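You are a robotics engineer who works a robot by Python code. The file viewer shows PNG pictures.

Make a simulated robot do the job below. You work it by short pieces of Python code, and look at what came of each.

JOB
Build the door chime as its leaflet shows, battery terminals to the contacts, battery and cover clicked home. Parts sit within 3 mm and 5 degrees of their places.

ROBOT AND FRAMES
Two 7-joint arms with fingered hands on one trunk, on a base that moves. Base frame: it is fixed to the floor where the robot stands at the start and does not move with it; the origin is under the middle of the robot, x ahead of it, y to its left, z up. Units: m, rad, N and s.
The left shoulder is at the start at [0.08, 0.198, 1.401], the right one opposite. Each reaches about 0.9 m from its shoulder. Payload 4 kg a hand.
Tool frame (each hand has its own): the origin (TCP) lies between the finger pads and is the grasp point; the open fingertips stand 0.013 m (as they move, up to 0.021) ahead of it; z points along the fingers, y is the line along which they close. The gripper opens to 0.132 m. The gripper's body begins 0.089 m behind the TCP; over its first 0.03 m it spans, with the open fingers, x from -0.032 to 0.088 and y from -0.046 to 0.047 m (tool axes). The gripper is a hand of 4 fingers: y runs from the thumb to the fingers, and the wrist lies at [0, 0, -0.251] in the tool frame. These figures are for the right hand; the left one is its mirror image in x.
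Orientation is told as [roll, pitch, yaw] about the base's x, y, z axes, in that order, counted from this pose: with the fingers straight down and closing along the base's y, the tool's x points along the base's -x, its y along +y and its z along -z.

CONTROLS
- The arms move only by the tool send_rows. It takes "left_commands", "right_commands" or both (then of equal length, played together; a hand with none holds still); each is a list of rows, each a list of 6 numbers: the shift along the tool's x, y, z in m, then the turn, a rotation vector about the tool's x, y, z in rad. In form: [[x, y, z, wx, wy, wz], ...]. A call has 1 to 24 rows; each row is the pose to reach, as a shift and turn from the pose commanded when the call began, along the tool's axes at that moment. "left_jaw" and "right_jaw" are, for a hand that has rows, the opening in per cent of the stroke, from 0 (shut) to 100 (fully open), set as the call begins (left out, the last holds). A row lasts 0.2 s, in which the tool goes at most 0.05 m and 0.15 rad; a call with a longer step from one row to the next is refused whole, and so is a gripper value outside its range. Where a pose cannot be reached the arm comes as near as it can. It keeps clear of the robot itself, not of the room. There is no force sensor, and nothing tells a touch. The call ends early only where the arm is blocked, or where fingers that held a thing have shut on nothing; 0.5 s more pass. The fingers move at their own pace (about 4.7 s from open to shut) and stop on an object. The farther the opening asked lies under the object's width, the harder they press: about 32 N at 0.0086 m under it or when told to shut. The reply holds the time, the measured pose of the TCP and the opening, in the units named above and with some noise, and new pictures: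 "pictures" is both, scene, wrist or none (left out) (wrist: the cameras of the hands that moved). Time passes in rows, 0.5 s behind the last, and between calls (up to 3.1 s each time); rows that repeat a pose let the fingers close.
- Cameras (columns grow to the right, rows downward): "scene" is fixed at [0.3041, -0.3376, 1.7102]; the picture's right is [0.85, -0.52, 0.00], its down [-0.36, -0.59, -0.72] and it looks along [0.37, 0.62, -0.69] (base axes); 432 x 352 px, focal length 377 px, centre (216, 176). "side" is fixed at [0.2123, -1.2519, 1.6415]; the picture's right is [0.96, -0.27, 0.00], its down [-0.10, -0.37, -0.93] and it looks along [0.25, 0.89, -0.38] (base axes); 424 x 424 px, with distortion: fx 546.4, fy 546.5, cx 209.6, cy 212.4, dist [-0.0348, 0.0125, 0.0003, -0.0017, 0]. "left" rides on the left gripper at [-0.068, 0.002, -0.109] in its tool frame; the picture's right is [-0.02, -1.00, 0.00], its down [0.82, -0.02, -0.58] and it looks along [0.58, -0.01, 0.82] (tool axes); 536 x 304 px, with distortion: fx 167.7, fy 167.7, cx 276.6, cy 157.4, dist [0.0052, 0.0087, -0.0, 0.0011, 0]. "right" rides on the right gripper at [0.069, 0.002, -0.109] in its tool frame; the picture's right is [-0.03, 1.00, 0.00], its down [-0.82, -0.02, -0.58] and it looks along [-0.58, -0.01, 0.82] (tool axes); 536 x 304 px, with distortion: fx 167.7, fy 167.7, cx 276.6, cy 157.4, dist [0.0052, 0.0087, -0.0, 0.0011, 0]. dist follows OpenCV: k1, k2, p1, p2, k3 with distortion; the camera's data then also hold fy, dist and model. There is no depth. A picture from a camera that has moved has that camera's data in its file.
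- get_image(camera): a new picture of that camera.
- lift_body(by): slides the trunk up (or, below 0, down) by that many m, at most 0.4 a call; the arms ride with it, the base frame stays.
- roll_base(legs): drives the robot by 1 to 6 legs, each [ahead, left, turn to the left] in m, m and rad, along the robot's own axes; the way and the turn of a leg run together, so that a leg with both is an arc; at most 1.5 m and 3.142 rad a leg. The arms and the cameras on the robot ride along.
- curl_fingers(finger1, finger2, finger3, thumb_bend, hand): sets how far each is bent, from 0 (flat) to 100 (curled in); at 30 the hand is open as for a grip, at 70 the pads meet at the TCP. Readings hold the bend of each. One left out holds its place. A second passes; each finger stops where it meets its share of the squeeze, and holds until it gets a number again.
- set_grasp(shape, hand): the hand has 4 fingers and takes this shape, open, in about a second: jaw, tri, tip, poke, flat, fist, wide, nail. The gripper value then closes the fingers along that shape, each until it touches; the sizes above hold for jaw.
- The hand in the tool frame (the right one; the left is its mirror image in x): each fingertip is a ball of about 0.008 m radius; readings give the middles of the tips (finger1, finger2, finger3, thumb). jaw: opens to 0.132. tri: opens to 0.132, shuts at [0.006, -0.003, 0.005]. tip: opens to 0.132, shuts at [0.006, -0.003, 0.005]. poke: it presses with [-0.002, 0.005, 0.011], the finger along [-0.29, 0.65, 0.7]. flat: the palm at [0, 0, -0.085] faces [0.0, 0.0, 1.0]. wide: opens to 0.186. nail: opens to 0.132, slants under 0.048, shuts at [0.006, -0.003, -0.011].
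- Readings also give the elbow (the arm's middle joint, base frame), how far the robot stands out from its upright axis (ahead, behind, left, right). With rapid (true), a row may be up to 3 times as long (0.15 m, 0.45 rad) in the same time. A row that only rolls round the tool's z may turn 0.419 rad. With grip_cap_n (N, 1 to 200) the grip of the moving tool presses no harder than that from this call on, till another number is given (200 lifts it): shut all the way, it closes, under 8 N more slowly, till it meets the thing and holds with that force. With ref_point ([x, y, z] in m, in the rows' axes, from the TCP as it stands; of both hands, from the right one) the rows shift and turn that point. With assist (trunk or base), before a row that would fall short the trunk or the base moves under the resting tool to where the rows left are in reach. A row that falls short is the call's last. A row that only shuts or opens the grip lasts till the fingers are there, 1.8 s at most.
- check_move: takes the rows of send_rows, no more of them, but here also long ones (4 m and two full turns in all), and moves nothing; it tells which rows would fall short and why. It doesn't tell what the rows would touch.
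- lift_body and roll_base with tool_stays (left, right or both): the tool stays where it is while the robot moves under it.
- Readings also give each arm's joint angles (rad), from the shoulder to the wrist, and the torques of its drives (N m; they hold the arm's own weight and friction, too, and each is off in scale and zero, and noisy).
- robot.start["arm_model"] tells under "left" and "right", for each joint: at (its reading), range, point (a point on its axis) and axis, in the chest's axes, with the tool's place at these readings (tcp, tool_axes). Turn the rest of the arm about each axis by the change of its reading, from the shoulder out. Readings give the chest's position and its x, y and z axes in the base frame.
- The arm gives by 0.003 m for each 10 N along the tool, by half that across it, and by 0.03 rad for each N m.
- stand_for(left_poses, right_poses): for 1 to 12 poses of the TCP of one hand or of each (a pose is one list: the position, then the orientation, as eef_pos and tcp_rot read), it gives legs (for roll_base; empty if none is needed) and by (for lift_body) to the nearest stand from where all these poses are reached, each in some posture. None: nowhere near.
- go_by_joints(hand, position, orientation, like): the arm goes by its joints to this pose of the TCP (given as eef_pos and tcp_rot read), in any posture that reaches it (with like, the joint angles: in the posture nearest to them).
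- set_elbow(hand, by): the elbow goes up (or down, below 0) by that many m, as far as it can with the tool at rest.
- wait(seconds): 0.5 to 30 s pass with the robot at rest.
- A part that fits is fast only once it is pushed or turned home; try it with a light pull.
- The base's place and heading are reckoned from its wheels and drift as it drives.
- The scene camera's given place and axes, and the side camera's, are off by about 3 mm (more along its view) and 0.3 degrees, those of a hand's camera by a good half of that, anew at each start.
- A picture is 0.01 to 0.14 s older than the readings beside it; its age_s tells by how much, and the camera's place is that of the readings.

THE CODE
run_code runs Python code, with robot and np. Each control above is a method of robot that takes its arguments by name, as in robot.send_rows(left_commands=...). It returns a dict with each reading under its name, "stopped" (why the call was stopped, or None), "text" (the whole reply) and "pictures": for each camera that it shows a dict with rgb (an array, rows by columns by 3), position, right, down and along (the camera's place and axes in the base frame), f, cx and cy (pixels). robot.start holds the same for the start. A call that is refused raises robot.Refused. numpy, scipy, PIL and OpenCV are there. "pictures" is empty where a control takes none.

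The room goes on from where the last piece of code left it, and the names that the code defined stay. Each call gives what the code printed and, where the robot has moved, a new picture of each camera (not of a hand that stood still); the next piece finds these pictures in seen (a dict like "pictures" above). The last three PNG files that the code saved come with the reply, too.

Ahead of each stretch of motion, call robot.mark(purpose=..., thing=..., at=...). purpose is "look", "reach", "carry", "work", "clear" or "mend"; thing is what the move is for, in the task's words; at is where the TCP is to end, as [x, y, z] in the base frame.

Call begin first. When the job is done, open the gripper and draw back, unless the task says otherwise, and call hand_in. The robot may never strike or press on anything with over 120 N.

Request:
begin()

```text
The code runs in /workdir/runs/start0.
clock: 0.0
left_eef_pos: [0.3711, 0.3385, 0.9864]
left_tcp_rot: [0.0, 0.001, 0.0]
left_gripper_width: 0.1318
left_shape: jaw
left_bend: [30.0, 30.0, 30.0, 30.0]
left_fingertips: [[-0.0184, 0.0737, 0.0053], [0.0182, 0.0752, 0.0047], [0.0179, -0.0745, 0.0051], [-0.0176, -0.0737, 0.005]]
left_joint angles: [0.45, -0.632, 1.253, 1.361, 1.079, -2.618, 2.197]
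left_joint torques: [0.2, 5.43, 11.06, 6.24, -0.02, 0.03, 0.1]
left_elbow: [0.1041, 0.2093, 1.1493]
right_eef_pos: [0.3171, -0.0294, 1.0557]
right_tcp_rot: [0.001, 0.002, 0.0]
right_gripper_width: 0.1319
right_shape: jaw
right_bend: [30.0, 30.0, 30.0, 30.0]
right_fingertips: [[0.0174, 0.0734, 0.0049], [-0.0173, 0.0741, 0.0053], [-0.0172, -0.0739, 0.0057], [0.0179, -0.074, 0.005]]
right_joint angles: [-0.618, -0.922, 1.63, 1.351, 1.847, 2.861, 0.894]
right_joint torques: [-0.62, 4.88, 9.28, 7.52, 0.0, -0.06, 0.11]
right_elbow: [0.0843, -0.1944, 1.1981]
trunk travel left (down, up): [-0.81, 0.03]
robot x, y, heading: [0.0006, -0.0017, -0.0]
stands out: [0.466, 0.275, 0.422, 0.356]
chest position: [0.0011, 0.0003, 1.4011]
chest axes: [[1.0, 0.0, -0.0009], [0.0, 1.0, -0.0005], [0.0009, 0.0005, 1.0]]
at 0 s; pictures: scene, right, left, side
```

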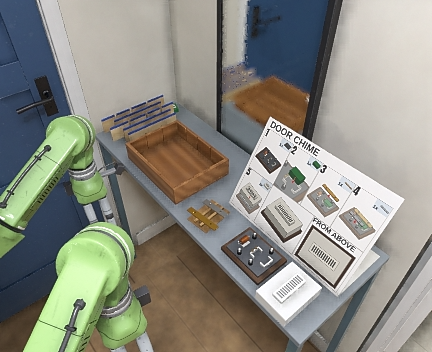

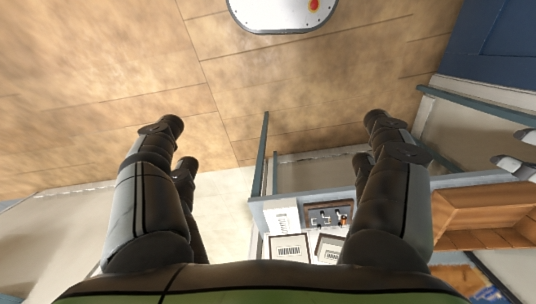

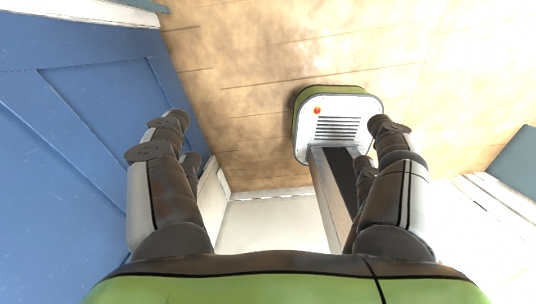

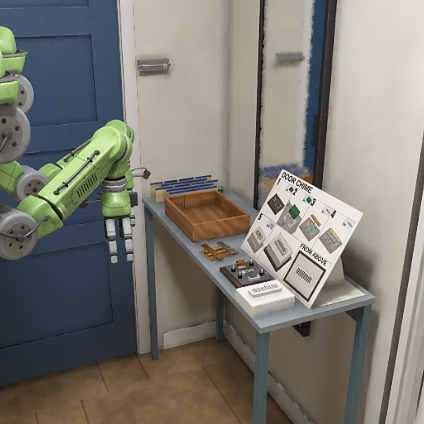

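```python
from PIL import Image
import cv2
print(robot.start.keys())
for k,v in robot.start['pictures'].items():
    print(k,{a:(b if a!='rgb' else b.shape) for a,b in v.items()})
print(robot.start['arm_model'])
def crop(p,box,s,name):
    im=p['rgb'] if isinstance(p,dict) else p
    x0,y0,x1,y1=box
    c=Image.fromarray(np.asarray(im).astype(np.uint8)[y0:y1,x0:x1]).resize(((x1-x0)*s,(y1-y0)*s),Image.BICUBIC)
    c.save(name)
P=robot.start['pictures']
crop(P['scene'],(220,105,410,305),6,'a.png')
crop(P['scene'],(170,180,340,330),6,'b.png')
crop(P['scene'],(90,80,240,210),7,'c.png')
```

```text
dict_keys(['stopped', 'text', 'clock', 'left_eef_pos', 'left_tcp_rot', 'left_gripper_width', 'left_shape', 'left_bend', 'left_fingertips', 'left_joint angles', 'left_joint torques', 'left_elbow', 'right_eef_pos', 'right_tcp_rot', 'right_gripper_width', 'right_shape', 'right_bend', 'right_fingertips', 'right_joint angles', 'right_joint torques', 'right_elbow', 'trunk travel left (down, up)', 'robot x, y, heading', 'stands out', 'chest position', 'chest axes', 'pictures', 'arm_model'])
scene {'position': array([ 0.3041, -0.3376,  1.7102]), 'right': array([ 0.8542, -0.52  ,  0.    ]), 'down': array([-0.3605, -0.5922, -0.7207]), 'along': array([ 0.3747,  0.6156, -0.6932]), 'f': 377.4, 'cx': 216.0, 'cy': 176.0, 'age_s': 0.095, 'rgb': (352, 432, 3)}
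right {'position': array([ 0.2504, -0.0266,  1.1649]), 'right': array([ 0.0252,  0.9997, -0.0018]), 'down': array([ 0.817 , -0.0195,  0.5763]), 'along': array([ 0.5761, -0.0161, -0.8172]), 'f': 167.7, 'cx': 276.6, 'cy': 157.4, 'fy': 167.7, 'dist': array([ 0.0052,  0.0087, -0.    ,  0.0011,  0.    ]), 'model': 'radial', 'age_s': 0.05, 'rgb': (304, 536, 3)}
left {'position': array([0.4393, 0.3406, 1.0965]), 'right': array([ 0.0226, -0.9998, -0.0015]), 'down': array([-0.8157, -0.0193,  0.5782]), 'along': array([-0.5781, -0.0118, -0.8159]), 'f': 167.7, 'cx': 276.6, 'cy': 157.4, 'fy': 167.7, 'dist': array([ 0.0052,  0.0087, -0.    ,  0.0011,  0.    ]), 'model': 'radial', 'age_s': 0.051, 'rgb': (304, 536, 3)}
side {'position': array([ 0.2123, -1.2519,  1.6415]), 'right': array([ 0.9642, -0.2653,  0.    ]), 'down': array([-0.1006, -0.3657, -0.9253]), 'along': array([ 0.2455,  0.8921, -0.3793]), 'f': 546.4, 'cx': 209.6, 'cy': 212.4, 'fy': 546.5, 'dist': array([-0.0348,  0.0125,  0.0003, -0.0017,  0.    ]), 'model': 'radial', 'age_s': 0.043, 'rgb': (424, 424, 3)}
{'left': {'at': [0.45064, -0.63146, 1.25332, 1.36066, 1.07774, -2.61764, 2.19789], 'range': [[-1.8675, 1.8675], [-1.15192, 2.16421], [-0.45379, 1.65806], [0.03491, 2.56563], [-2.86234, 2.86234], [-2.86234, 2.86234], [-3.00197, 3.00197]], 'point': [[0.0786, 0.1968, 0.1004], [0.0787, 0.1969, 0.0003], [-0.0104, 0.1538, -0.1354], [0.1041, 0.2092, -0.2507], [0.1976, 0.2544, -0.2446], [0.3687, 0.3372, -0.1613], [0.3688, 0.3374, -0.2313]], 'axis': [[-0.0009, -0.0005, 1.0], [0.4356, -0.9002, 0.0], [0.4356, -0.9002, 0.0], [0.4356, -0.9002, 0.0], [-0.8245, -0.399, -0.4012], [-0.5093, -0.7018, 0.4981], [-0.0017, -0.0018, 1.0]], 'slides': [False, False, False, False, False, False, False], 'tcp': [0.3691, 0.3377, -0.4127], 'tool_axes':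 [[-1.0, 0.0005, -0.0017], [0.0005, 1.0, 0.0018], [0.0017, 0.0018, -1.0]]}, 'right': {'at': [-0.6182, -0.92101, 1.63084, 1.35054, 1.84691, 2.86007, 0.89431], 'range': [[-1.8675, 1.8675], [-1.15192, 2.16421], [-0.45379, 1.65806], [0.03491, 2.56563], [-2.86234, 2.86234], [-2.86234, 2.86234], [-3.00197, 3.00197]], 'point': [[0.0786, -0.1982, 0.1002], [0.0787, -0.1982, 0.0001], [-0.0302, -0.2756, -0.1016], [0.0814, -0.1963, -0.2054], [0.1654, -0.1365, -0.1912], [0.3145, -0.0305, -0.0934], [0.3146, -0.0304, -0.1634]], 'axis': [[0.0009, 0.0005, -1.0], [0.5795, -0.8149, 0.0002], [0.5795, -0.8149, 0.0002], [0.5795, -0.8149, 0.0002], [0.7188, 0.5113, 0.4711], [0.5426, 0.6755, -0.4993], [0.001, 0.0005, -1.0]], 'slides': [False, False, False, False, False, False, False], 'tcp': [0.3148, -0.0303, -0.3448], 'tool_axes': [[-1.0, 0.0, -0.001], [0.0, 1.0, 0.0005], [0.001, 0.0005, -1.0]]}}
at 0 s; pictures: a.png, b.png, c.png
```

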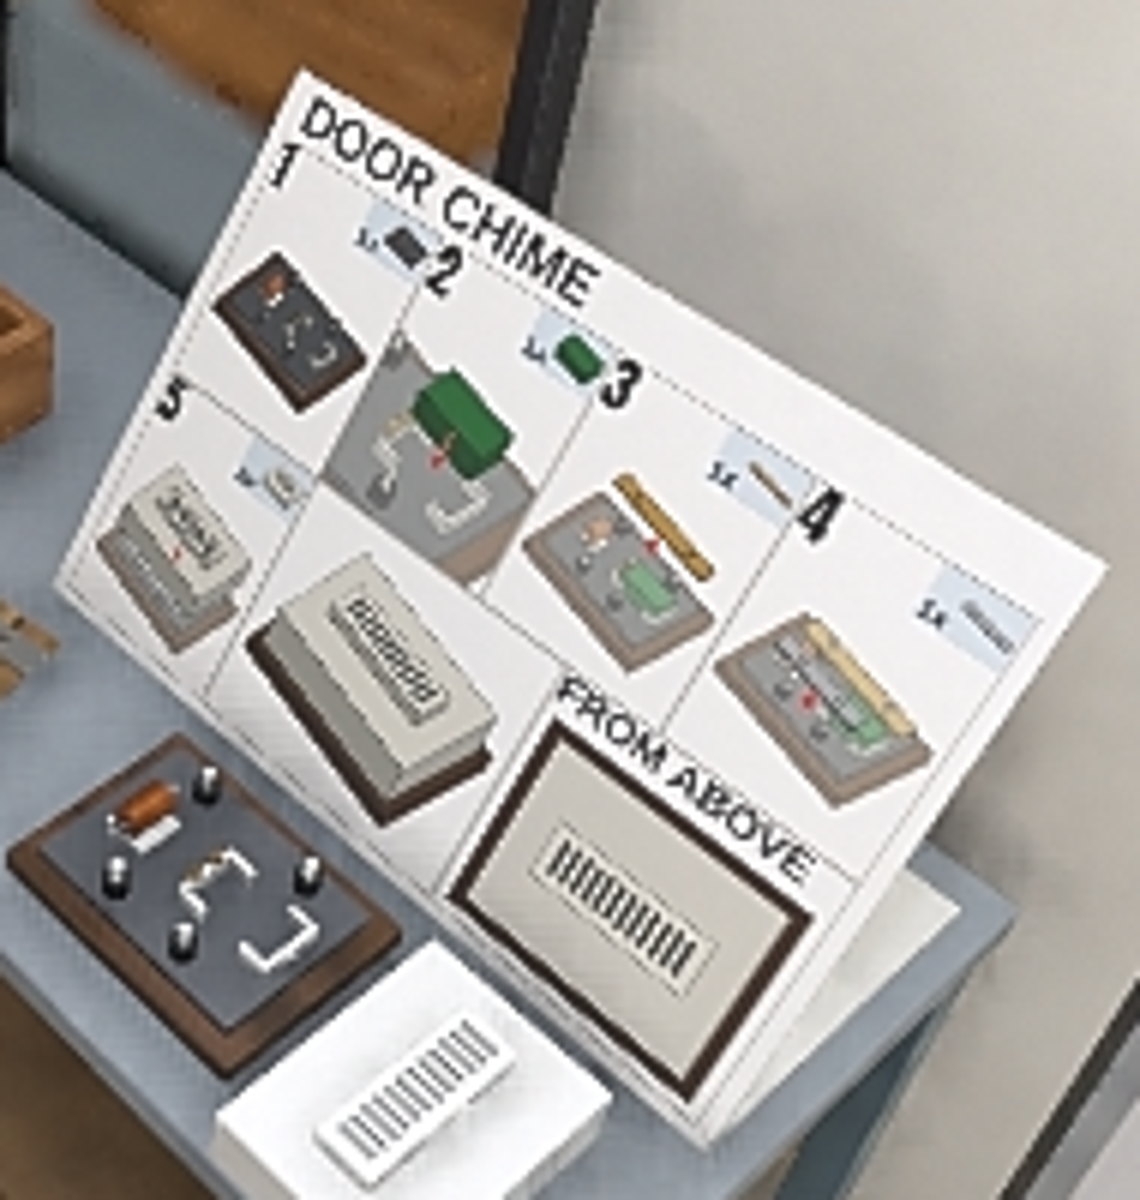

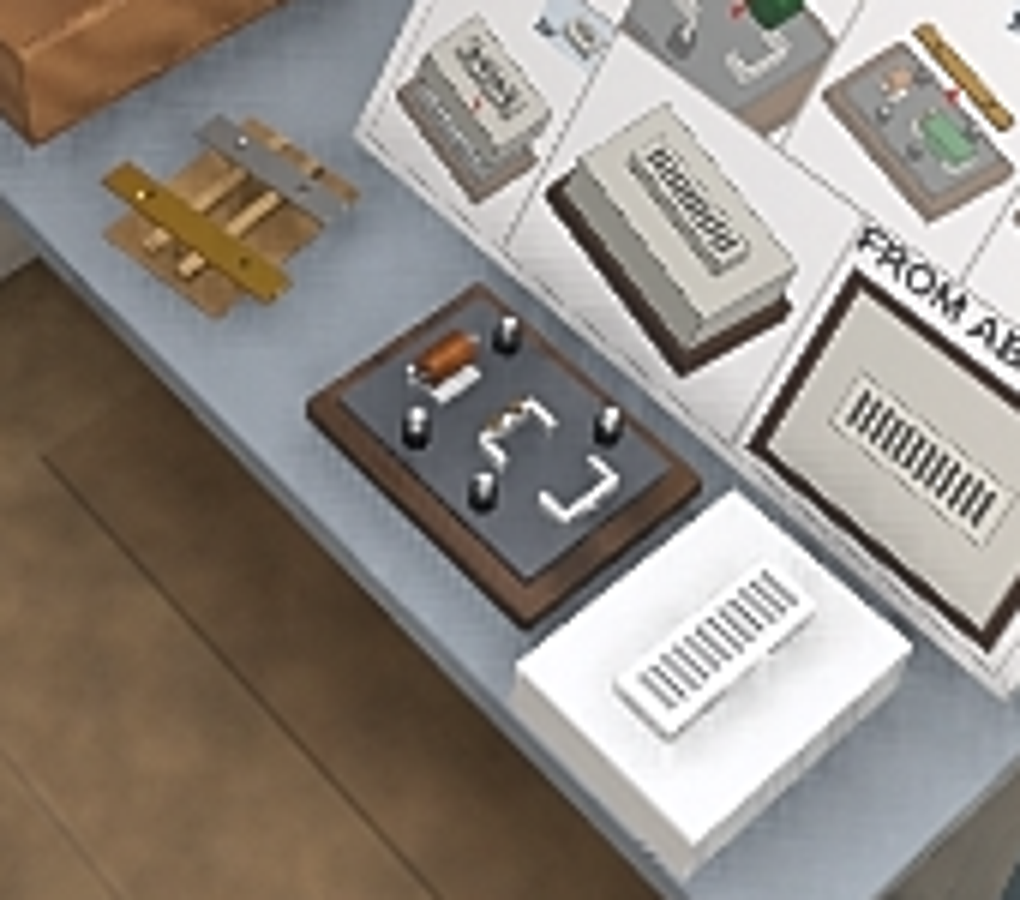

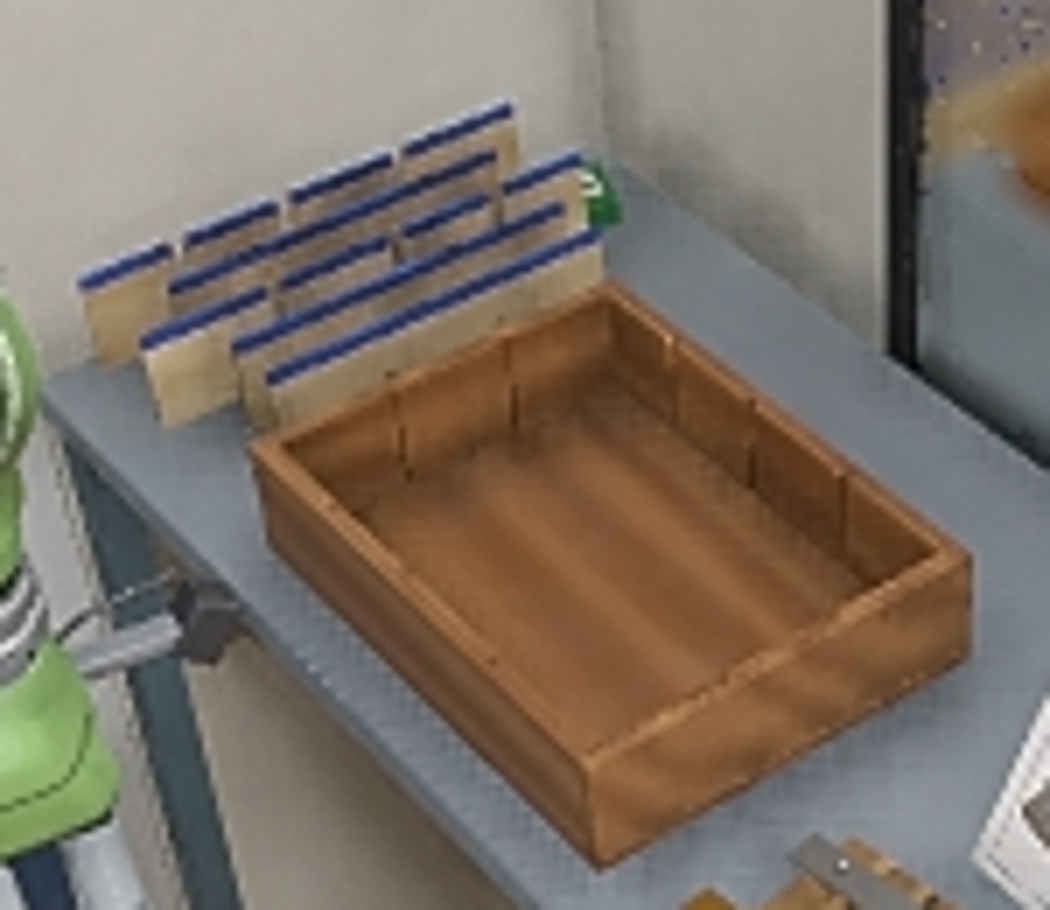

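```python
def avg(cam,n=8):
    ims=[];
    for i in range(n):
        r=robot.get_image(camera=cam)
        p=r['pictures'][cam]; ims.append(p['rgb'].astype(float))
    p=dict(p); p['rgb']=np.mean(ims,0); p['sd']=np.std(ims,0).mean()
    return p
S0=avg('scene',10); D0=avg('side',10)
print(S0['sd'],D0['sd'])
crop(D0,(135,155,275,265),8,'a.png')
crop(D0,(190,160,380,340),6,'b.png')
crop(S0,(150,85,200,135),20,'c.png')
print(robot.get_image(camera='scene')['text'])
```

```text
0.7131673559306492 0.7068203233462281
taken
at 0 s; pictures: a.png, b.png, c.png
```

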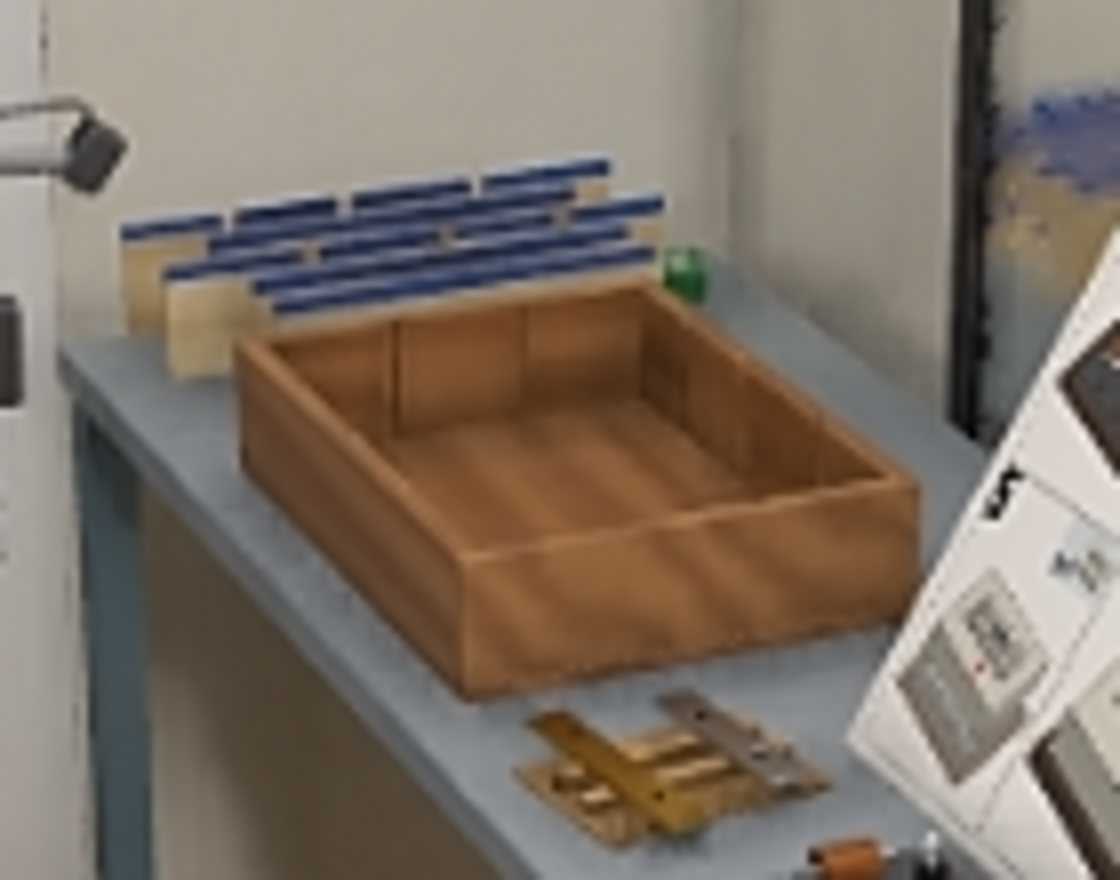

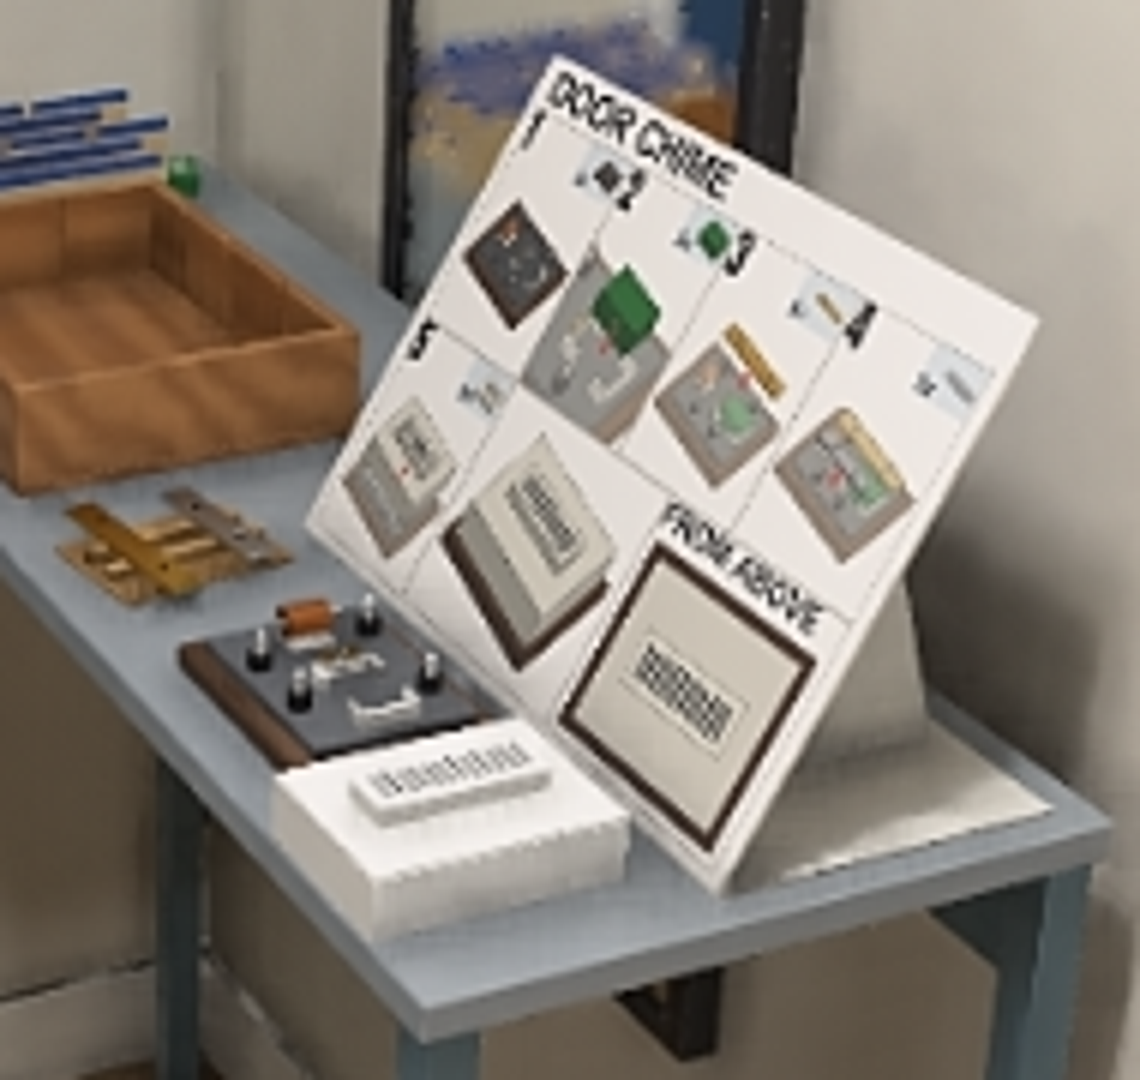

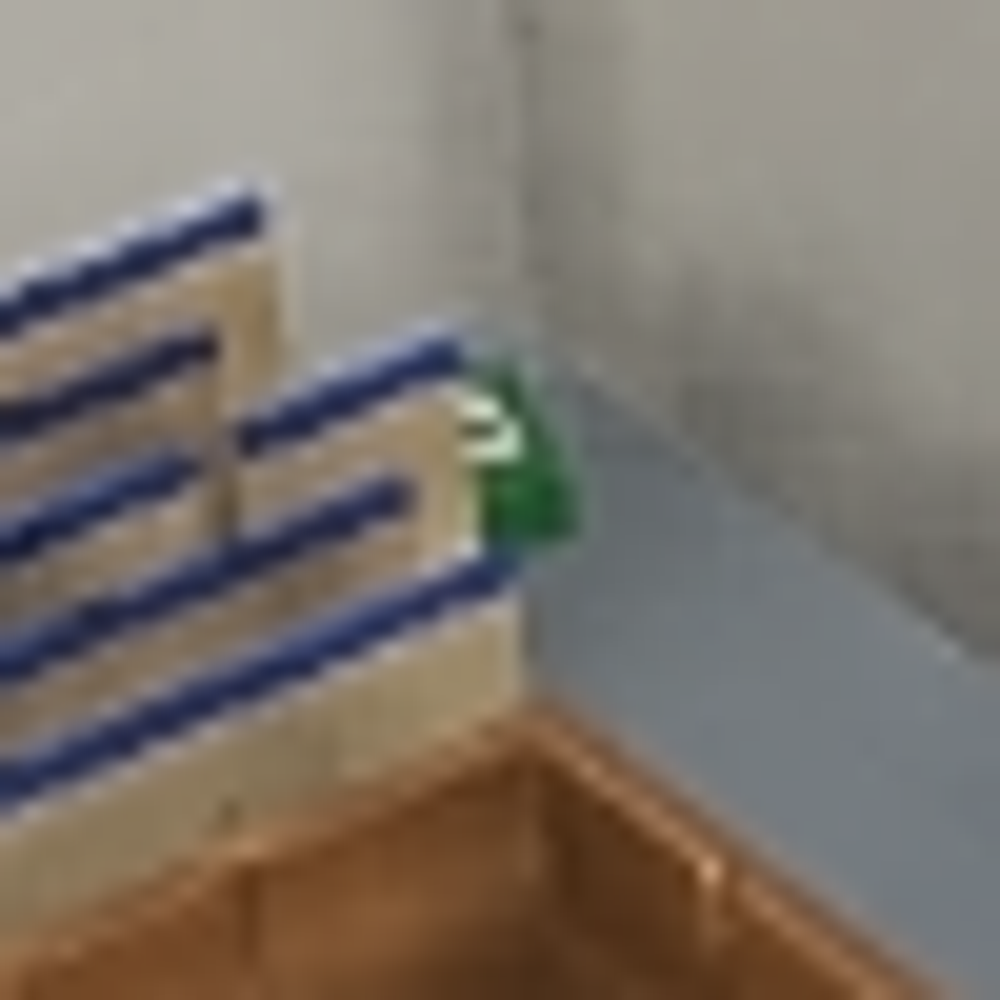

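```python
from scipy.spatial.transform import Rotation as Rot
from scipy.optimize import least_squares
np.set_printoptions(precision=4,suppress=True,linewidth=150)
def Kd(p):
    K=np.array([[p['f'],0,p['cx']],[0,p.get('fy',p['f']),p['cy']],[0,0,1.]])
    d=np.array(p.get('dist',np.zeros(5)),float)
    return K,d
def Rc(p):
    R=np.array([p['right'],p['down'],p['along']],float).T
    u,s,vt=np.linalg.svd(R); return u@vt
def ray(p,uv):
    K,d=Kd(p)
    n=cv2.undistortPoints(np.array([[uv]],float),K,d)[0,0]
    v=Rc(p)@np.array([n[0],n[1],1.]); return np.array(p['position'],float),v/np.linalg.norm(v)
def proj(p,X):
    X=np.atleast_2d(np.array(X,float)); K,d=Kd(p)
    Xc=(X-np.array(p['position']))@Rc(p)
    return cv2.projectPoints(Xc,np.zeros(3),np.zeros(3),K,d)[0][:,0]
def onz(p,uv,z):
    o,v=ray(p,uv); return o+v*(z-o[2])/v[2]
def tri(*obs):
    A=np.zeros((3,3));b=np.zeros(3)
    for p,uv in obs:
        o,v=ray(p,uv); M=np.eye(3)-np.outer(v,v); A+=M;b+=M@o
    X=np.linalg.solve(A,b)
    return X,[ (proj(p,X)[0]-uv).round(2) for p,uv in obs]
def un(box,s,xy): return (box[0]+xy[0]/s-0.5, box[1]+xy[1]/s-0.5)
sb=lambda x,y:(S0,un((170,180),6,(x,y)))
sa=lambda x,y:(S0,un((220,105),6,(x,y)))
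sc=lambda x,y:(S0,un((90,80),7,(x,y)))
da=lambda x,y:(D0,un((135,155),8,(x,y)))
db=lambda x,y:(D0,un((190,160),6,(x,y)))
for n,a,b in [('table far right corner',sa(1018,915),db(1110,822)),
 ('table near left',sc(42,385),da(60,348)),
 ('leaf TL',sa(303,68),db(556,55)),('leaf TR',sa(1107,567),db(1040,318)),('leaf BL',sa(55,585),db(305,525)),('leaf BR',sa(705,1148),db(720,895)),
 ('cover t1',sb(517,662),db(275,772)),('cover t2',sb(735,490),db(520,722)),('cover t3',sb(912,648),db(628,820)),('cover t4',sb(693,845),db(375,880)),
 ('base c1',sb(308,403),db(180,648)),
 ('pin1',sb(416,410),db(262,632)),('pin2',sb(484,477),db(301,668)),('pin3',sb(509,320),db(369,595)),('pin4',sb(611,410),db(433,655)),
 ('tray c',sc(590,768),da(466,560)),('tray c2',sc(970,553),da(917,478)),('tray c3',sc(250,443),da(235,342)),('tray c4',sc(610,282),da(650,280)),
 ('div1 L',sc(80,283),da(122,230)),('div1 R',sc(512,103),da(608,160)),('div3 R',sc(582,153),da(663,197)),('div3 L',sc(142,343),da(165,268)),
 ('batt',sc(600,195),da(686,268)),
 ('brass h1',sb(140,194),da(565,730)),('brass h2',sb(243,263),da(660,797)),('steel h1',sb(243,142),da(702,715)),('steel h2',sb(305,187),da(760,757))]:
    print(n,*tri(a,b))
```

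```text
table far right corner [ 1.0234 -0.0775  0.8282] [array([ 0.54, -0.39]), array([-0.52,  0.36])]
table near left [0.5049 0.8665 0.8371] [array([-0.15,  0.05]), array([ 0.13, -0.02])]
leaf TL [0.8984 0.3426 1.0918] [array([ 0.3 , -0.26]), array([-0.27,  0.2 ])]
leaf TR [ 0.9599 -0.0682  1.0911] [array([ 0.54, -0.44]), array([-0.42,  0.37])]
leaf BL [0.7507 0.3184 0.836 ] [array([ 0.29, -0.18]), array([-0.29,  0.12])]
leaf BR [ 0.8152 -0.0887  0.8305] [array([ 0.45, -0.3 ]), array([-0.44,  0.23])]
cover t1 [0.6358 0.0179 0.8636] [array([ 0.3 , -0.18]), array([-0.29,  0.11])]
cover t2 [0.7668 0.0371 0.8602] [array([ 0.16, -0.1 ]), array([-0.15,  0.07])]
cover t3 [ 0.7808 -0.0604  0.8596] [array([ 0.23, -0.15]), array([-0.22,  0.11])]
cover t4 [ 0.6502 -0.0799  0.861 ] [array([ 0.56, -0.34]), array([-0.53,  0.21])]
base c1 [0.6381 0.1837 0.8435] [array([ 0.31, -0.18]), array([-0.3,  0.1])]
pin1 [0.6672 0.1388 0.8712] [array([ 0.48, -0.28]), array([-0.46,  0.18])]
pin2 [0.6722 0.0929 0.8738] [array([ 0.61, -0.37]), array([-0.59,  0.23])]
pin3 [0.73   0.156  0.8749] [array([ 0.45, -0.29]), array([-0.44,  0.19])]
pin4 [0.7419 0.0939 0.8706] [array([ 0.46, -0.3 ]), array([-0.45,  0.21])]
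tray c [0.6054 0.3967 0.9025] [array([ 0.46, -0.23]), array([-0.43,  0.13])]
tray c2 [0.818  0.4287 0.9036] [array([ 0.42, -0.29]), array([-0.41,  0.21])]
tray c3 [0.562  0.6785 0.903 ] [array([ 0.08, -0.03]), array([-0.08,  0.02])]
tray c4 [0.7745 0.7077 0.9029] [array([ 0.58, -0.35]), array([-0.58,  0.24])]
div1 L [0.5353 0.8456 0.9058] [array([ 0.23, -0.08]), array([-0.21,  0.03])]
div1 R [0.8034 0.8874 0.9058] [array([ 0.36, -0.22]), array([-0.36,  0.16])]
div3 R [0.8145 0.8208 0.9058] [array([ 0.41, -0.26]), array([-0.41,  0.19])]
div3 L [0.5446 0.7756 0.9084] [array([ 0.37, -0.14]), array([-0.34,  0.06])]
batt [0.8359 0.8496 0.8546] [array([ 0.39, -0.25]), array([-0.4 ,  0.18])]
brass h1 [0.6307 0.3297 0.8508] [array([ 0.43, -0.23]), array([-0.42,  0.13])]
brass h2 [0.654  0.2685 0.8463] [array([ 0.45, -0.25]), array([-0.44,  0.15])]
steel h1 [0.6927 0.3355 0.8474] [array([ 0.13, -0.08]), array([-0.13,  0.05])]
steel h2 [0.7053 0.2949 0.8452] [array([ 0.24, -0.14]), array([-0.24,  0.09])]
at 0 s; pictures: none, as the robot has not moved
```

```python
def rect(p,O,eu,ev,w,h,res,interp=cv2.INTER_CUBIC):
    nu,nv=int(round(w/res)),int(round(h/res))
    U,V=np.meshgrid((np.arange(nu)+.5)*res,(np.arange(nv)+.5)*res)
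    X=np.array(O)+U[...,None]*np.array(eu)+V[...,None]*np.array(ev)
    uv=fproj(p,X.reshape(-1,3)).reshape(nv,nu,2).astype(np.float32)
    return np.clip(cv2.remap(np.asarray(p['rgb'],np.float32),uv[...,0],uv[...,1],interp),0,255).astype(np.uint8)
def fproj(p,X):
    K,d=Kd(p); Xc=(np.atleast_2d(X)-np.array(p['position']))@Rc(p)
    z=np.maximum(Xc[:,2],1e-4); x=Xc[:,0]/z;y=Xc[:,1]/z;r2=np.minimum(x*x+y*y,100)
    k=1+d[0]*r2+d[1]*r2*r2+d[4]*r2**3
    xd=x*k+2*d[2]*x*y+d[3]*(r2+2*x*x); yd=y*k+d[2]*(r2+2*y*y)+2*d[3]*x*y
    return np.stack([K[0,0]*xd+K[0,2],K[1,1]*yd+K[1,2]],1)
TL=np.array([0.8984,0.3426,1.0918]);TR=np.array([0.9599,-0.0682,1.0911]);BL=np.array([0.7507,0.3184,0.834])
eu=(TR-TL)/np.linalg.norm(TR-TL);ev=(BL-TL)/np.linalg.norm(BL-TL)
Image.fromarray(rect(S0,TL,eu,ev,0.42,0.30,0.0003)).save('a.png')
from PIL import ImageDraw
def top(p,x0,x1,y0,y1,z,res,grid=0.1):
    # picture: up = +x, left = +y
    im=Image.fromarray(rect(p,[x1,y1,z],[0,-1,0],[-1,0,0],y1-y0,x1-x0,res))
    d=ImageDraw.Draw(im)
    if grid:
        for x in np.arange(np.ceil(x0/grid)*grid,x1,grid):
            r=(x1-x)/res; d.line([(0,r),(8,r)],fill=(255,0,0)); d.text((10,r-5),'%.3f'%x,fill=(255,0,0))
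            for y in np.arange(np.ceil(y0/grid)*grid,y1,grid):
                c=(y1-y)/res; d.line([(c-2,r),(c+2,r)],fill=(255,0,0)); d.line([(c,r-2),(c,r+2)],fill=(255,0,0))
        for y in np.arange(np.ceil(y0/grid)*grid,y1,grid):
            c=(y1-y)/res; d.line([(c,0),(c,8)],fill=(255,0,0)); d.text((c-12,10),'%.3f'%y,fill=(255,0,0))
    return im
top(S0,0.4,1.1,-0.25,1.05,0.832,0.001).save('b.png')
a=top(S0,-0.5,1.3,-0.6,1.2,0.0,0.0025,0.2);b=top(D0,-0.5,1.3,-0.6,1.2,0.0,0.0025,0.2)
Image.fromarray(np.hstack([np.array(a),np.array(b)])).save('c.png')
```

```text
at 0 s; pictures: a.png, b.png, c.png
```

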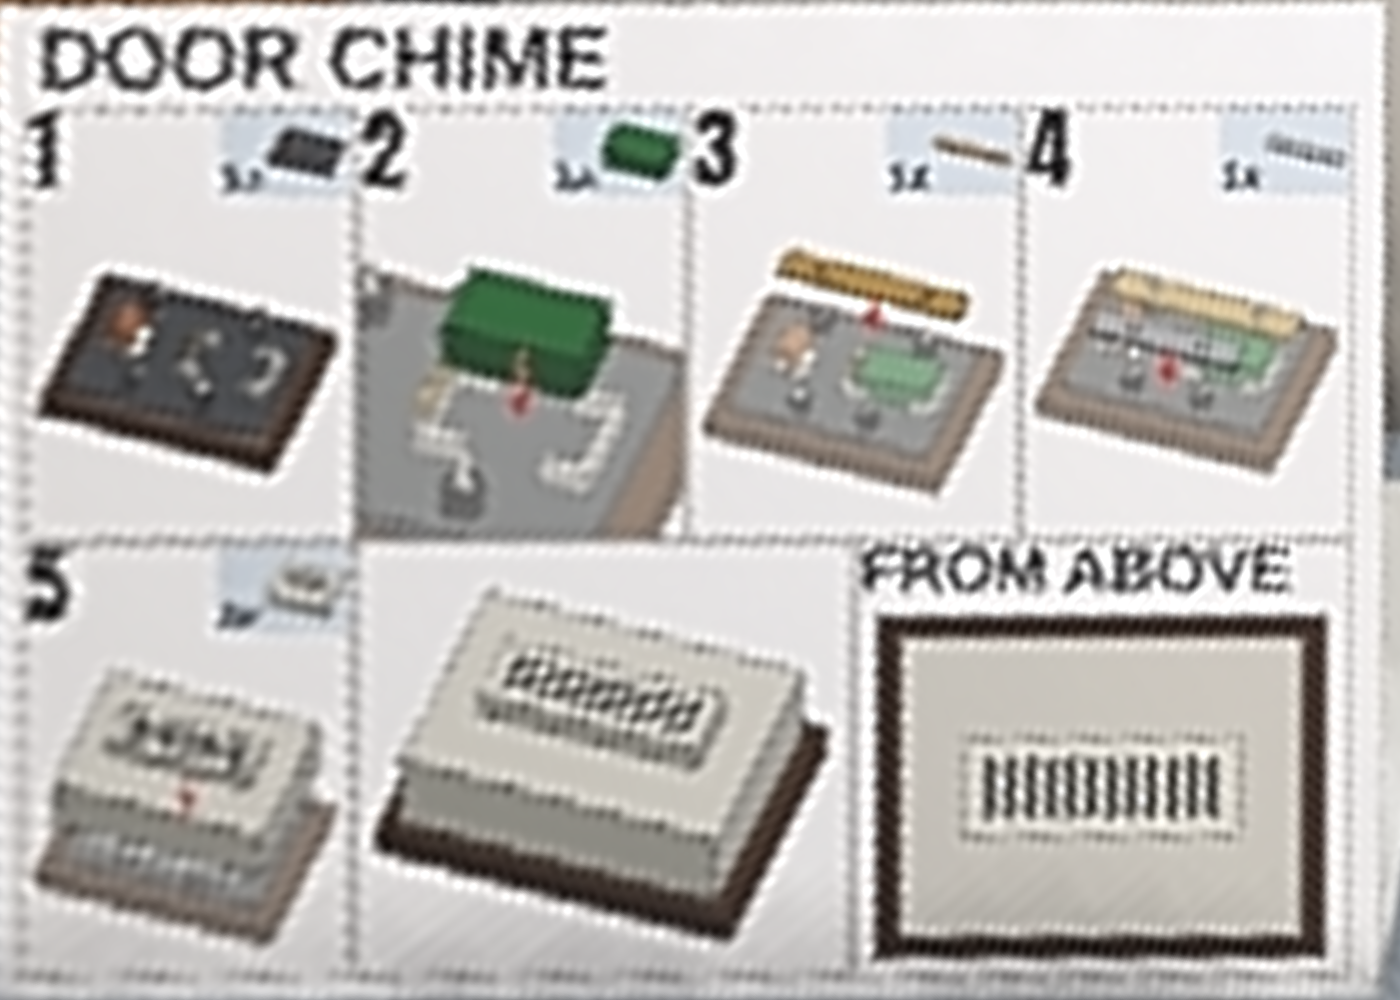

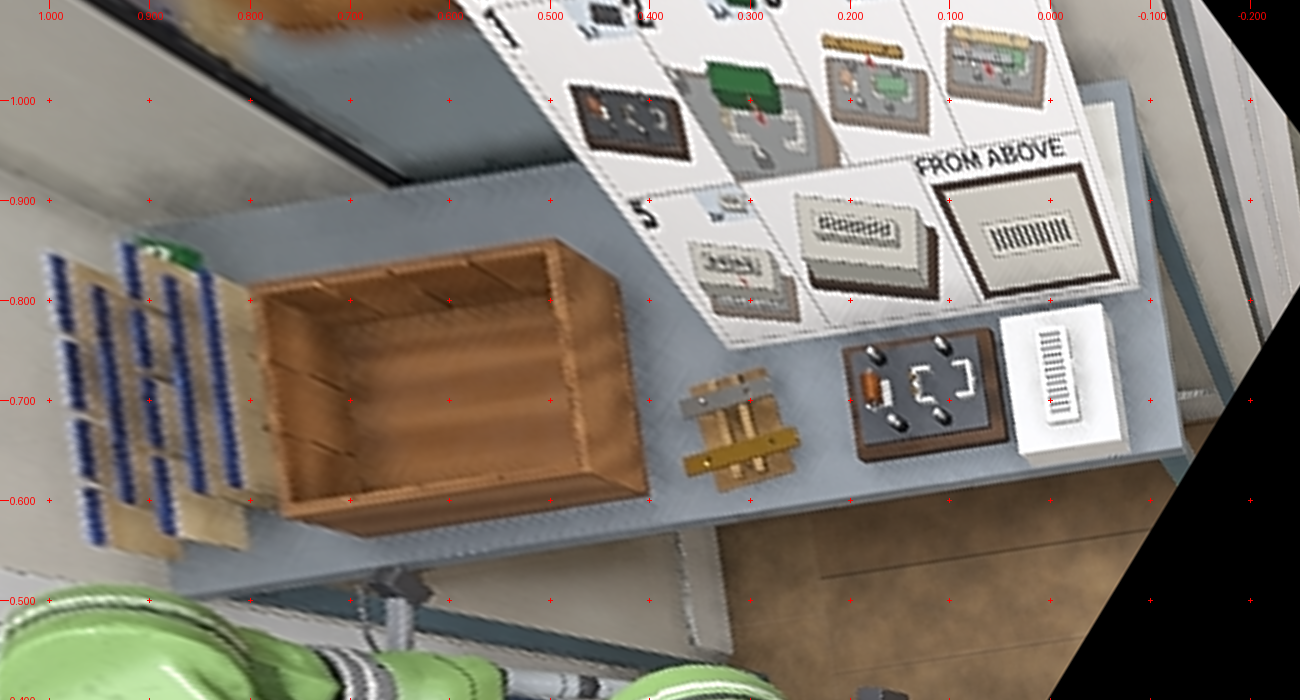

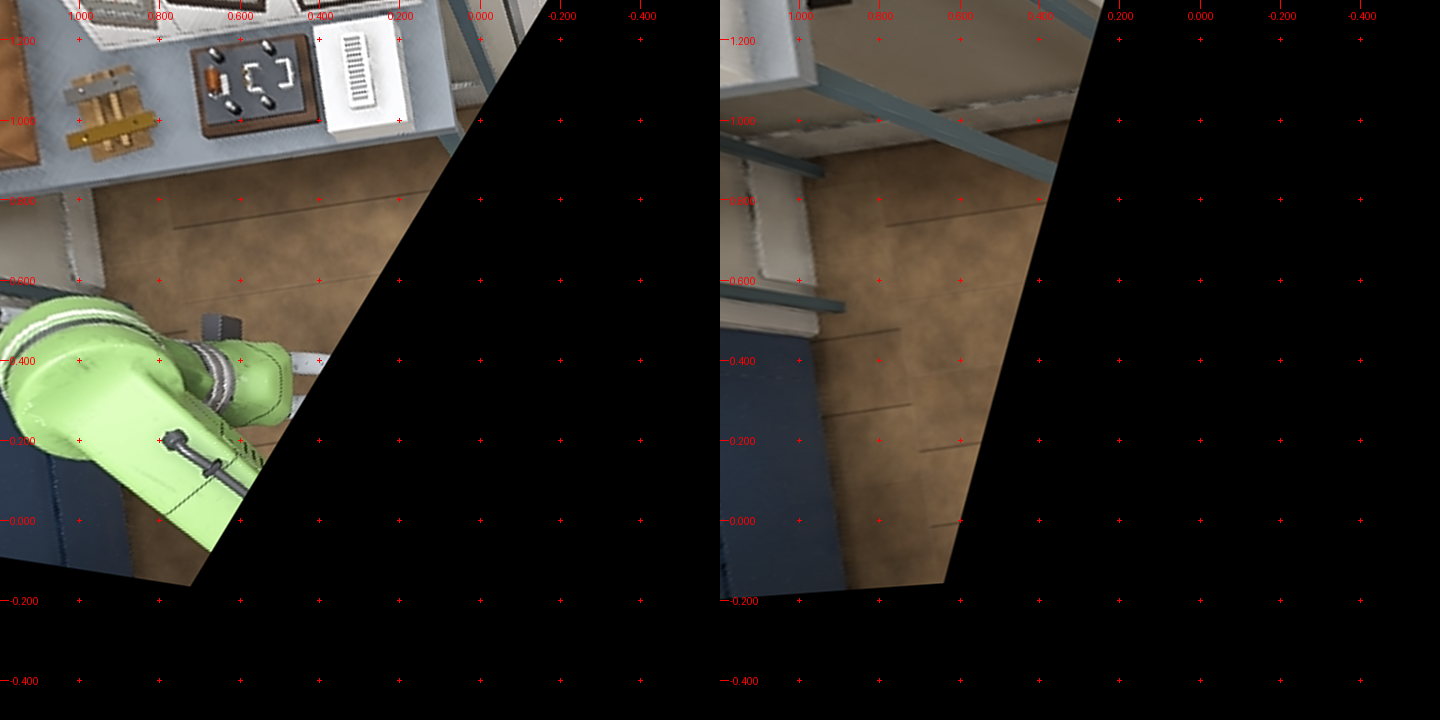

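```python
TH=np.radians(8.5)
EU=np.array([np.cos(TH),np.sin(TH),0]);EV=np.array([-np.sin(TH),np.cos(TH),0]);EZ=np.array([0,0,1.])
def W(u,v,z): return u*EU+v*EV+z*EZ
def UV(X): X=np.array(X); return np.stack([X@EU,X@EV,X[...,2]],-1)
R0=np.diag([-1.,1,-1])
def Rof(rpy): return Rot.from_euler('xyz',rpy).as_matrix()@R0
def rpyof(R): return Rot.from_matrix(R@R0.T).as_euler('xyz')
AM=robot.start['arm_model']
def fk(h,q):
    m=AM[h];R=np.eye(3);t=np.zeros(3);pts=[]
    for i in range(7):
        a=np.array(m['axis'][i]);a=a/np.linalg.norm(a);p=np.array(m['point'][i])
        pts.append(R@p+t)
        Ri=Rot.from_rotvec(a*(q[i]-m['at'][i])).as_matrix()
        t=t+R@(p-Ri@p);R=R@Ri
    return R@np.array(m['tcp'])+t,R@np.array(m['tool_axes']).T,np.array(pts)
def ik(h,p,R,chest,head,q0):
    Rb=Rot.from_euler('z',head).as_matrix();pc=Rb.T@(p-chest);Rl=Rb.T@R
    rg=np.array(AM[h]['range'])
    def f(q):
        a,b,_=fk(h,q); return np.r_[(a-pc)*10,Rot.from_matrix(b@Rl.T).as_rotvec()*2,(q-q0)*0.01]
    s=least_squares(f,np.clip(q0,rg[:,0]+.03,rg[:,1]-.03),bounds=(rg[:,0]+.02,rg[:,1]-.02))
    a,b,pts=fk(h,s.x)
    return s.x,np.linalg.norm(a-pc),pts@Rb.T+chest
print(tri((P['left'],(317,110)),(P['right'],(314,5))))
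for uv in [(280,33),(245,28),(325,22),(228,3),(337,3)]: print(onz(P['right'],uv,0.25))
for uv in [(340,87),(305,92),(382,100),(297,160)]: print(onz(P['left'],uv,0.25))
qL=np.array(robot.start['left_joint angles']);qR=np.array(robot.start['right_joint angles'])
for bu,bv,cz in [(0.39,0.23,1.40),(0.39,0.23,1.30),(0.42,0.21,1.35)]:
    print(bu,bv,cz)
    ch=W(bu,bv,cz)
    for n,h,p,y in [('batt','left',W(.952,.717,.85),-90),('batt up','left',W(.952,.717,.96),-90),('hold','left',W(.717,-.02,.865),-90),('bar','left',W(.68,.2,.855),-90),('cover','left',W(.697,-.126,.875),0),
                    ('barR','right',W(.68,.2,.855),90),('barR','right',W(.68,.2,.855),-90),('pinR','right',W(.68,.02,.87),90),('pinR','right',W(.68,.02,.87),-90),('coverR','right',W(.697,-.126,.875),0),('coverR2','right',W(.715,0.01,.93),90)]:
        q,e,pts=ik(h,p,Rof([0,0,TH+np.radians(y)]),ch,TH,qL if h=='left' else qR)
        print('  ',n,y,q.round(2),round(e,4),UV(pts[3]).round(2))
print(robot.stand_for(left_poses=[list(W(.952,.717,.85))+[0,0,TH-np.pi/2],list(W(.717,-.02,.865))+[0,0,TH-np.pi/2]])['text'])
```

```text
(array([0.1442, 0.1261, 0.2478]), [array([ 0.2, -0.3]), array([ 0.26, -0.52])])
[ 0.2311 -0.0134  0.25  ]
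[ 0.2103 -0.1639  0.25  ]
[0.2    0.1771 0.25  ]
[ 0.1311 -0.2215  0.25  ]
[0.1433 0.2161 0.25  ]
[0.2567 0.0366 0.25  ]
[0.2306 0.1998 0.25  ]
[ 0.2    -0.1849  0.25  ]
[-0.1774  0.2004  0.25  ]
0.39 0.23 1.4
   batt -90 [ 0.54  0.82  0.05  0.48  0.48 -1.61 -0.06] 0.0001 [0.7  0.57 1.2 ]
   batt up -90 [ 0.54  0.61  0.37  0.74  0.74 -2.14  0.2 ] 0.0 [0.69 0.56 1.2 ]
   hold -90 [-1.06  0.35  0.48  0.73  0.61 -1.89  1.67] 0.0 [0.57 0.25 1.16]
   bar -90 [-0.82 -0.52  0.84  1.37  0.71 -2.08  1.53] 0.0 [0.47 0.42 1.11]
   cover 0 [-1.16  1.33 -0.31  0.05  0.38 -1.2   2.98] 0.0072 [0.6  0.13 1.3 ]
   barR 90 [-0.67 -0.83  1.16  1.25  2.52  1.92  0.05] 0.0 [0.44 0.01 1.14]
   barR -90 [-0.67 -0.29  0.16  1.95  2.31  2.29  2.98] 0.0001 [0.44 0.01 1.07]
   pinR 90 [ 0.06 -1.12  1.25  1.41  2.54  1.88 -0.66] 0.0 [0.38 0.04 1.16]
   pinR -90 [ 0.06 -0.91  0.92  1.65  2.46  2.04  2.4 ] 0.0 [0.37 0.04 1.13]
   coverR 0 [ 0.61 -0.82  1.18  1.28  2.47  2.01  0.3 ] 0.0 [0.44 0.05 1.14]
   coverR2 90 [ 0.09 -1.1   1.44  1.36  2.42  2.1  -0.81] 0.0 [0.41 0.04 1.18]
0.39 0.23 1.3
   batt -90 [ 0.54  0.62  0.35  0.72  0.71 -2.1   0.17] 0.0 [0.69 0.56 1.1 ]
   batt up -90 [ 0.54  0.65  0.46  0.86  1.06 -2.6   0.52] 0.0 [0.7  0.57 1.13]
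   hold -90 [-1.06  0.28  0.7   0.84  0.84 -2.29  1.9 ] 0.0 [0.57 0.25 1.08]
   bar -90 [-0.82 -0.6   1.06  1.48  1.02 -2.54  1.84] 0.0 [0.48 0.42 1.03]
   cover 0 [-1.14  1.58 -0.43  0.05  0.49 -1.42  2.98] 0.0122 [0.61 0.12 1.26]
   barR 90 [-0.67 -0.99  1.43  1.36  2.32  2.27 -0.15] 0.0 [0.44 0.01 1.07]
   barR -90 [-0.67 -0.52  0.71  1.87  1.86  2.84  2.54] 0.0 [0.46 0.02 1.  ]
   pinR 90 [ 0.06 -1.13  1.28  1.71  2.25  2.37 -0.95] 0.0 [0.38 0.04 1.07]
   pinR -90 [ 0.06 -0.83  0.89  1.97  1.97  2.72  1.92] 0.0 [0.39 0.04 1.02]
   coverR 0 [ 0.61 -0.96  1.46  1.36  2.25  2.37  0.08] 0.0 [0.45 0.05 1.07]
   coverR2 90 [ 0.09 -1.13  1.58  1.53  2.06  2.62 -1.17] 0.0 [0.42 0.04 1.09]
0.42 0.21 1.35
   batt -90 [ 0.6   0.57  0.32  0.7   0.63 -1.94  0.03] 0.0 [0.7  0.54 1.13]
   batt up -90 [ 0.6   0.54  0.48  0.88  0.93 -2.43  0.33] 0.0 [0.7  0.55 1.15]
   hold -90 [-1.1   0.14  0.71  0.9   0.76 -2.17  1.86] 0.0 [0.58 0.25 1.1 ]
   bar -90 [-0.85 -0.68  0.94  1.57  0.84 -2.29  1.69] 0.0 [0.48 0.43 1.07]
   cover 0 [-1.14  0.62  0.7   0.05  0.59 -1.58  2.98] 0.018 [0.61 0.16 1.21]
   barR 90 [-0.8  -0.93  1.27  1.37  2.43  2.1   0.09] 0.0 [ 0.47 -0.02  1.1 ]
   barR -90 [-0.8  -0.51  0.55  1.87  2.18  2.47  2.98] 0.0 [ 0.47 -0.02  1.04]
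   pinR 90 [-0.04 -1.13  1.07  1.79  2.4   2.15 -0.7 ] 0.0 [0.37 0.01 1.11]
   pinR -90 [-0.04 -0.99  0.88  1.91  2.33  2.26  2.37] 0.0 [0.37 0.01 1.09]
   coverR 0 [ 0.61 -1.02  1.28  1.48  2.38  2.17  0.21] 0.0 [0.45 0.05 1.11]
   coverR2 90 [ 0.01 -1.13  1.32  1.7   2.22  2.42 -0.93] 0.0 [0.41 0.01 1.12]
legs: [[0.525, 0.3, 0.0]]
by: 0.0
at 0 s; pictures: scene, side
```

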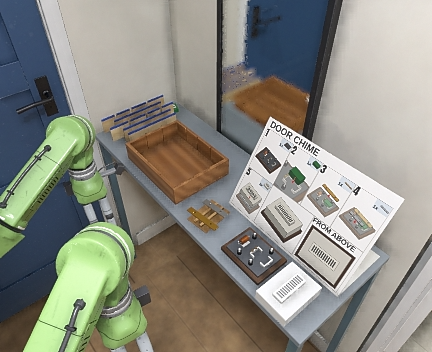

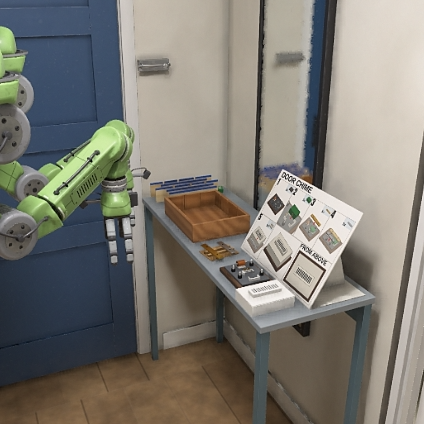

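```python
D=W(0.40,0.225,0)[:2]
M=np.array([[np.sin(TH),-(1-np.cos(TH))],[1-np.cos(TH),np.sin(TH)]])/TH
d=np.linalg.solve(M,D);print(D,d)
robot.mark(purpose='reach',thing='battery',at=list(W(0.771,0.563,0.986)))
r=robot.roll_base(legs=[[float(d[0]),float(d[1]),float(TH)]])
print(r['text']); last=r
```

```text
[0.3623 0.2817] [0.3826 0.2543]
clock: 3.3
left_eef_pos: [0.6766, 0.6672, 0.9866]
left_tcp_rot: [0.0, 0.002, 0.15]
left_gripper_width: 0.1318
left_shape: jaw
left_bend: [30.0, 30.0, 30.0, 30.0]
left_fingertips: [[-0.0184, 0.0737, 0.0053], [0.0182, 0.0752, 0.0047], [0.0179, -0.0745, 0.0051], [-0.0176, -0.0737, 0.005]]
left_joint angles: [0.452, -0.63, 1.255, 1.358, 1.079, -2.62, 2.199]
left_joint torques: [-0.06, 4.75, 11.02, 6.4, 0.07, -0.04, 0.02]
left_elbow: [0.4332, 0.4975, 1.1525]
right_eef_pos: [0.6778, 0.2939, 1.0538]
right_tcp_rot: [-0.002, 0.003, 0.149]
right_gripper_width: 0.1319
right_shape: jaw
right_bend: [30.0, 30.0, 30.0, 30.0]
right_fingertips: [[0.0174, 0.0734, 0.0049], [-0.0173, 0.0741, 0.0053], [-0.0172, -0.0739, 0.0057], [0.0179, -0.074, 0.005]]
right_joint angles: [-0.618, -0.922, 1.632, 1.349, 1.847, 2.861, 0.894]
right_joint torques: [-0.57, 3.95, 9.67, 7.32, 0.01, -0.03, 0.12]
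right_elbow: [0.4721, 0.0926, 1.1968]
trunk travel left (down, up): [-0.81, 0.03]
robot x, y, heading: [0.359, 0.2726, 0.149]
stands out: [0.467, 0.275, 0.423, 0.355]
chest position: [0.3619, 0.2762, 1.4003]
chest axes: [[0.9887, 0.1497, -0.0019], [-0.1497, 0.9887, -0.0011], [0.0017, 0.0014, 1.0]]
at 3 s; pictures: scene, right, left, side
```

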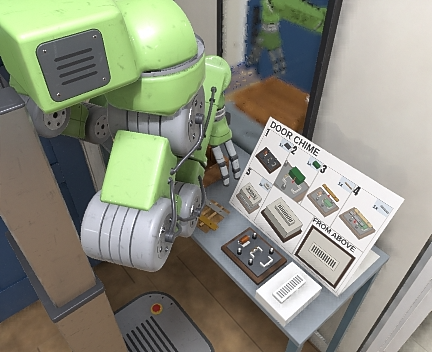

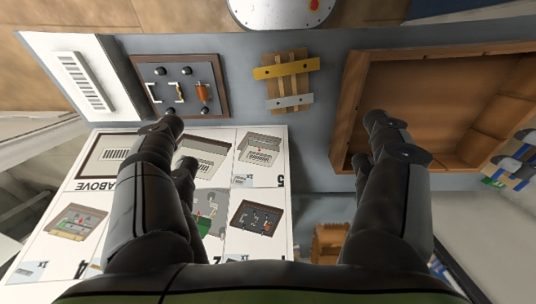

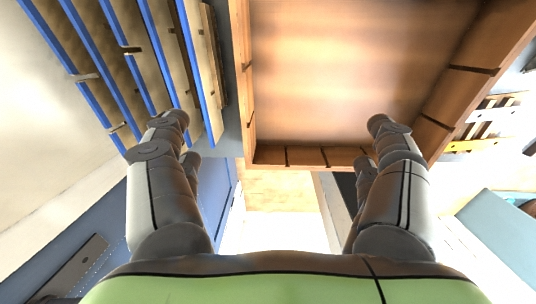

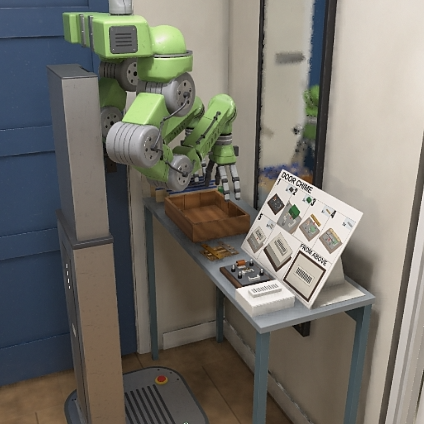

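```python
def avg(cam,n=6):
    ps=[robot.get_image(camera=cam)['pictures'][cam] for i in range(n)]
    p=dict(ps[-1]); p['rgb']=np.mean([q['rgb'].astype(float) for q in ps],0)
    for k in ['position','right','down','along']: p[k]=np.mean([q[k] for q in ps],0)
    p['psd']=np.std([q['position'] for q in ps],0);p['asd']=np.std([q['along'] for q in ps],0)
    return p
R1=avg('right');L1=avg('left');print(R1['psd'],R1['asd'],R1['position'],seen['right']['position'])
def topuv(p,u0,u1,v0,v1,z,res,grid=0.02):
    im=Image.fromarray(rect(p,W(u1,v1,z),-EV,-EU,v1-v0,u1-u0,res))
    d=ImageDraw.Draw(im)
    if grid:
        for x in np.arange(np.ceil(u0/grid)*grid,u1,grid):
            r=(u1-x)/res; d.text((2,r-5),'%.3f'%x,fill=(255,0,0))
            for y in np.arange(np.ceil(v0/grid)*grid,v1,grid):
                c=(v1-y)/res; d.line([(c-2,r),(c+2,r)],fill=(255,0,0)); d.line([(c,r-2),(c,r+2)],fill=(255,0,0))
        for y in np.arange(np.ceil(v0/grid)*grid,v1,grid):
            c=(v1-y)/res; d.text((c-12,2),'%.3f'%y,fill=(255,0,0))
    return im
crop(R1,(115,35,335,135),6,'a.png')
crop(R1,(456,120,536,210),10,'b.png')
topuv(R1,0.63,0.80,-0.1,0.3,0.848,0.0003).save('c.png')
```

```text
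[0. 0. 0.] [0. 0. 0.] [0.6106 0.2865 1.1637] [0.6106 0.2865 1.1637]
at 3 s; pictures: a.png, b.png, c.png
```

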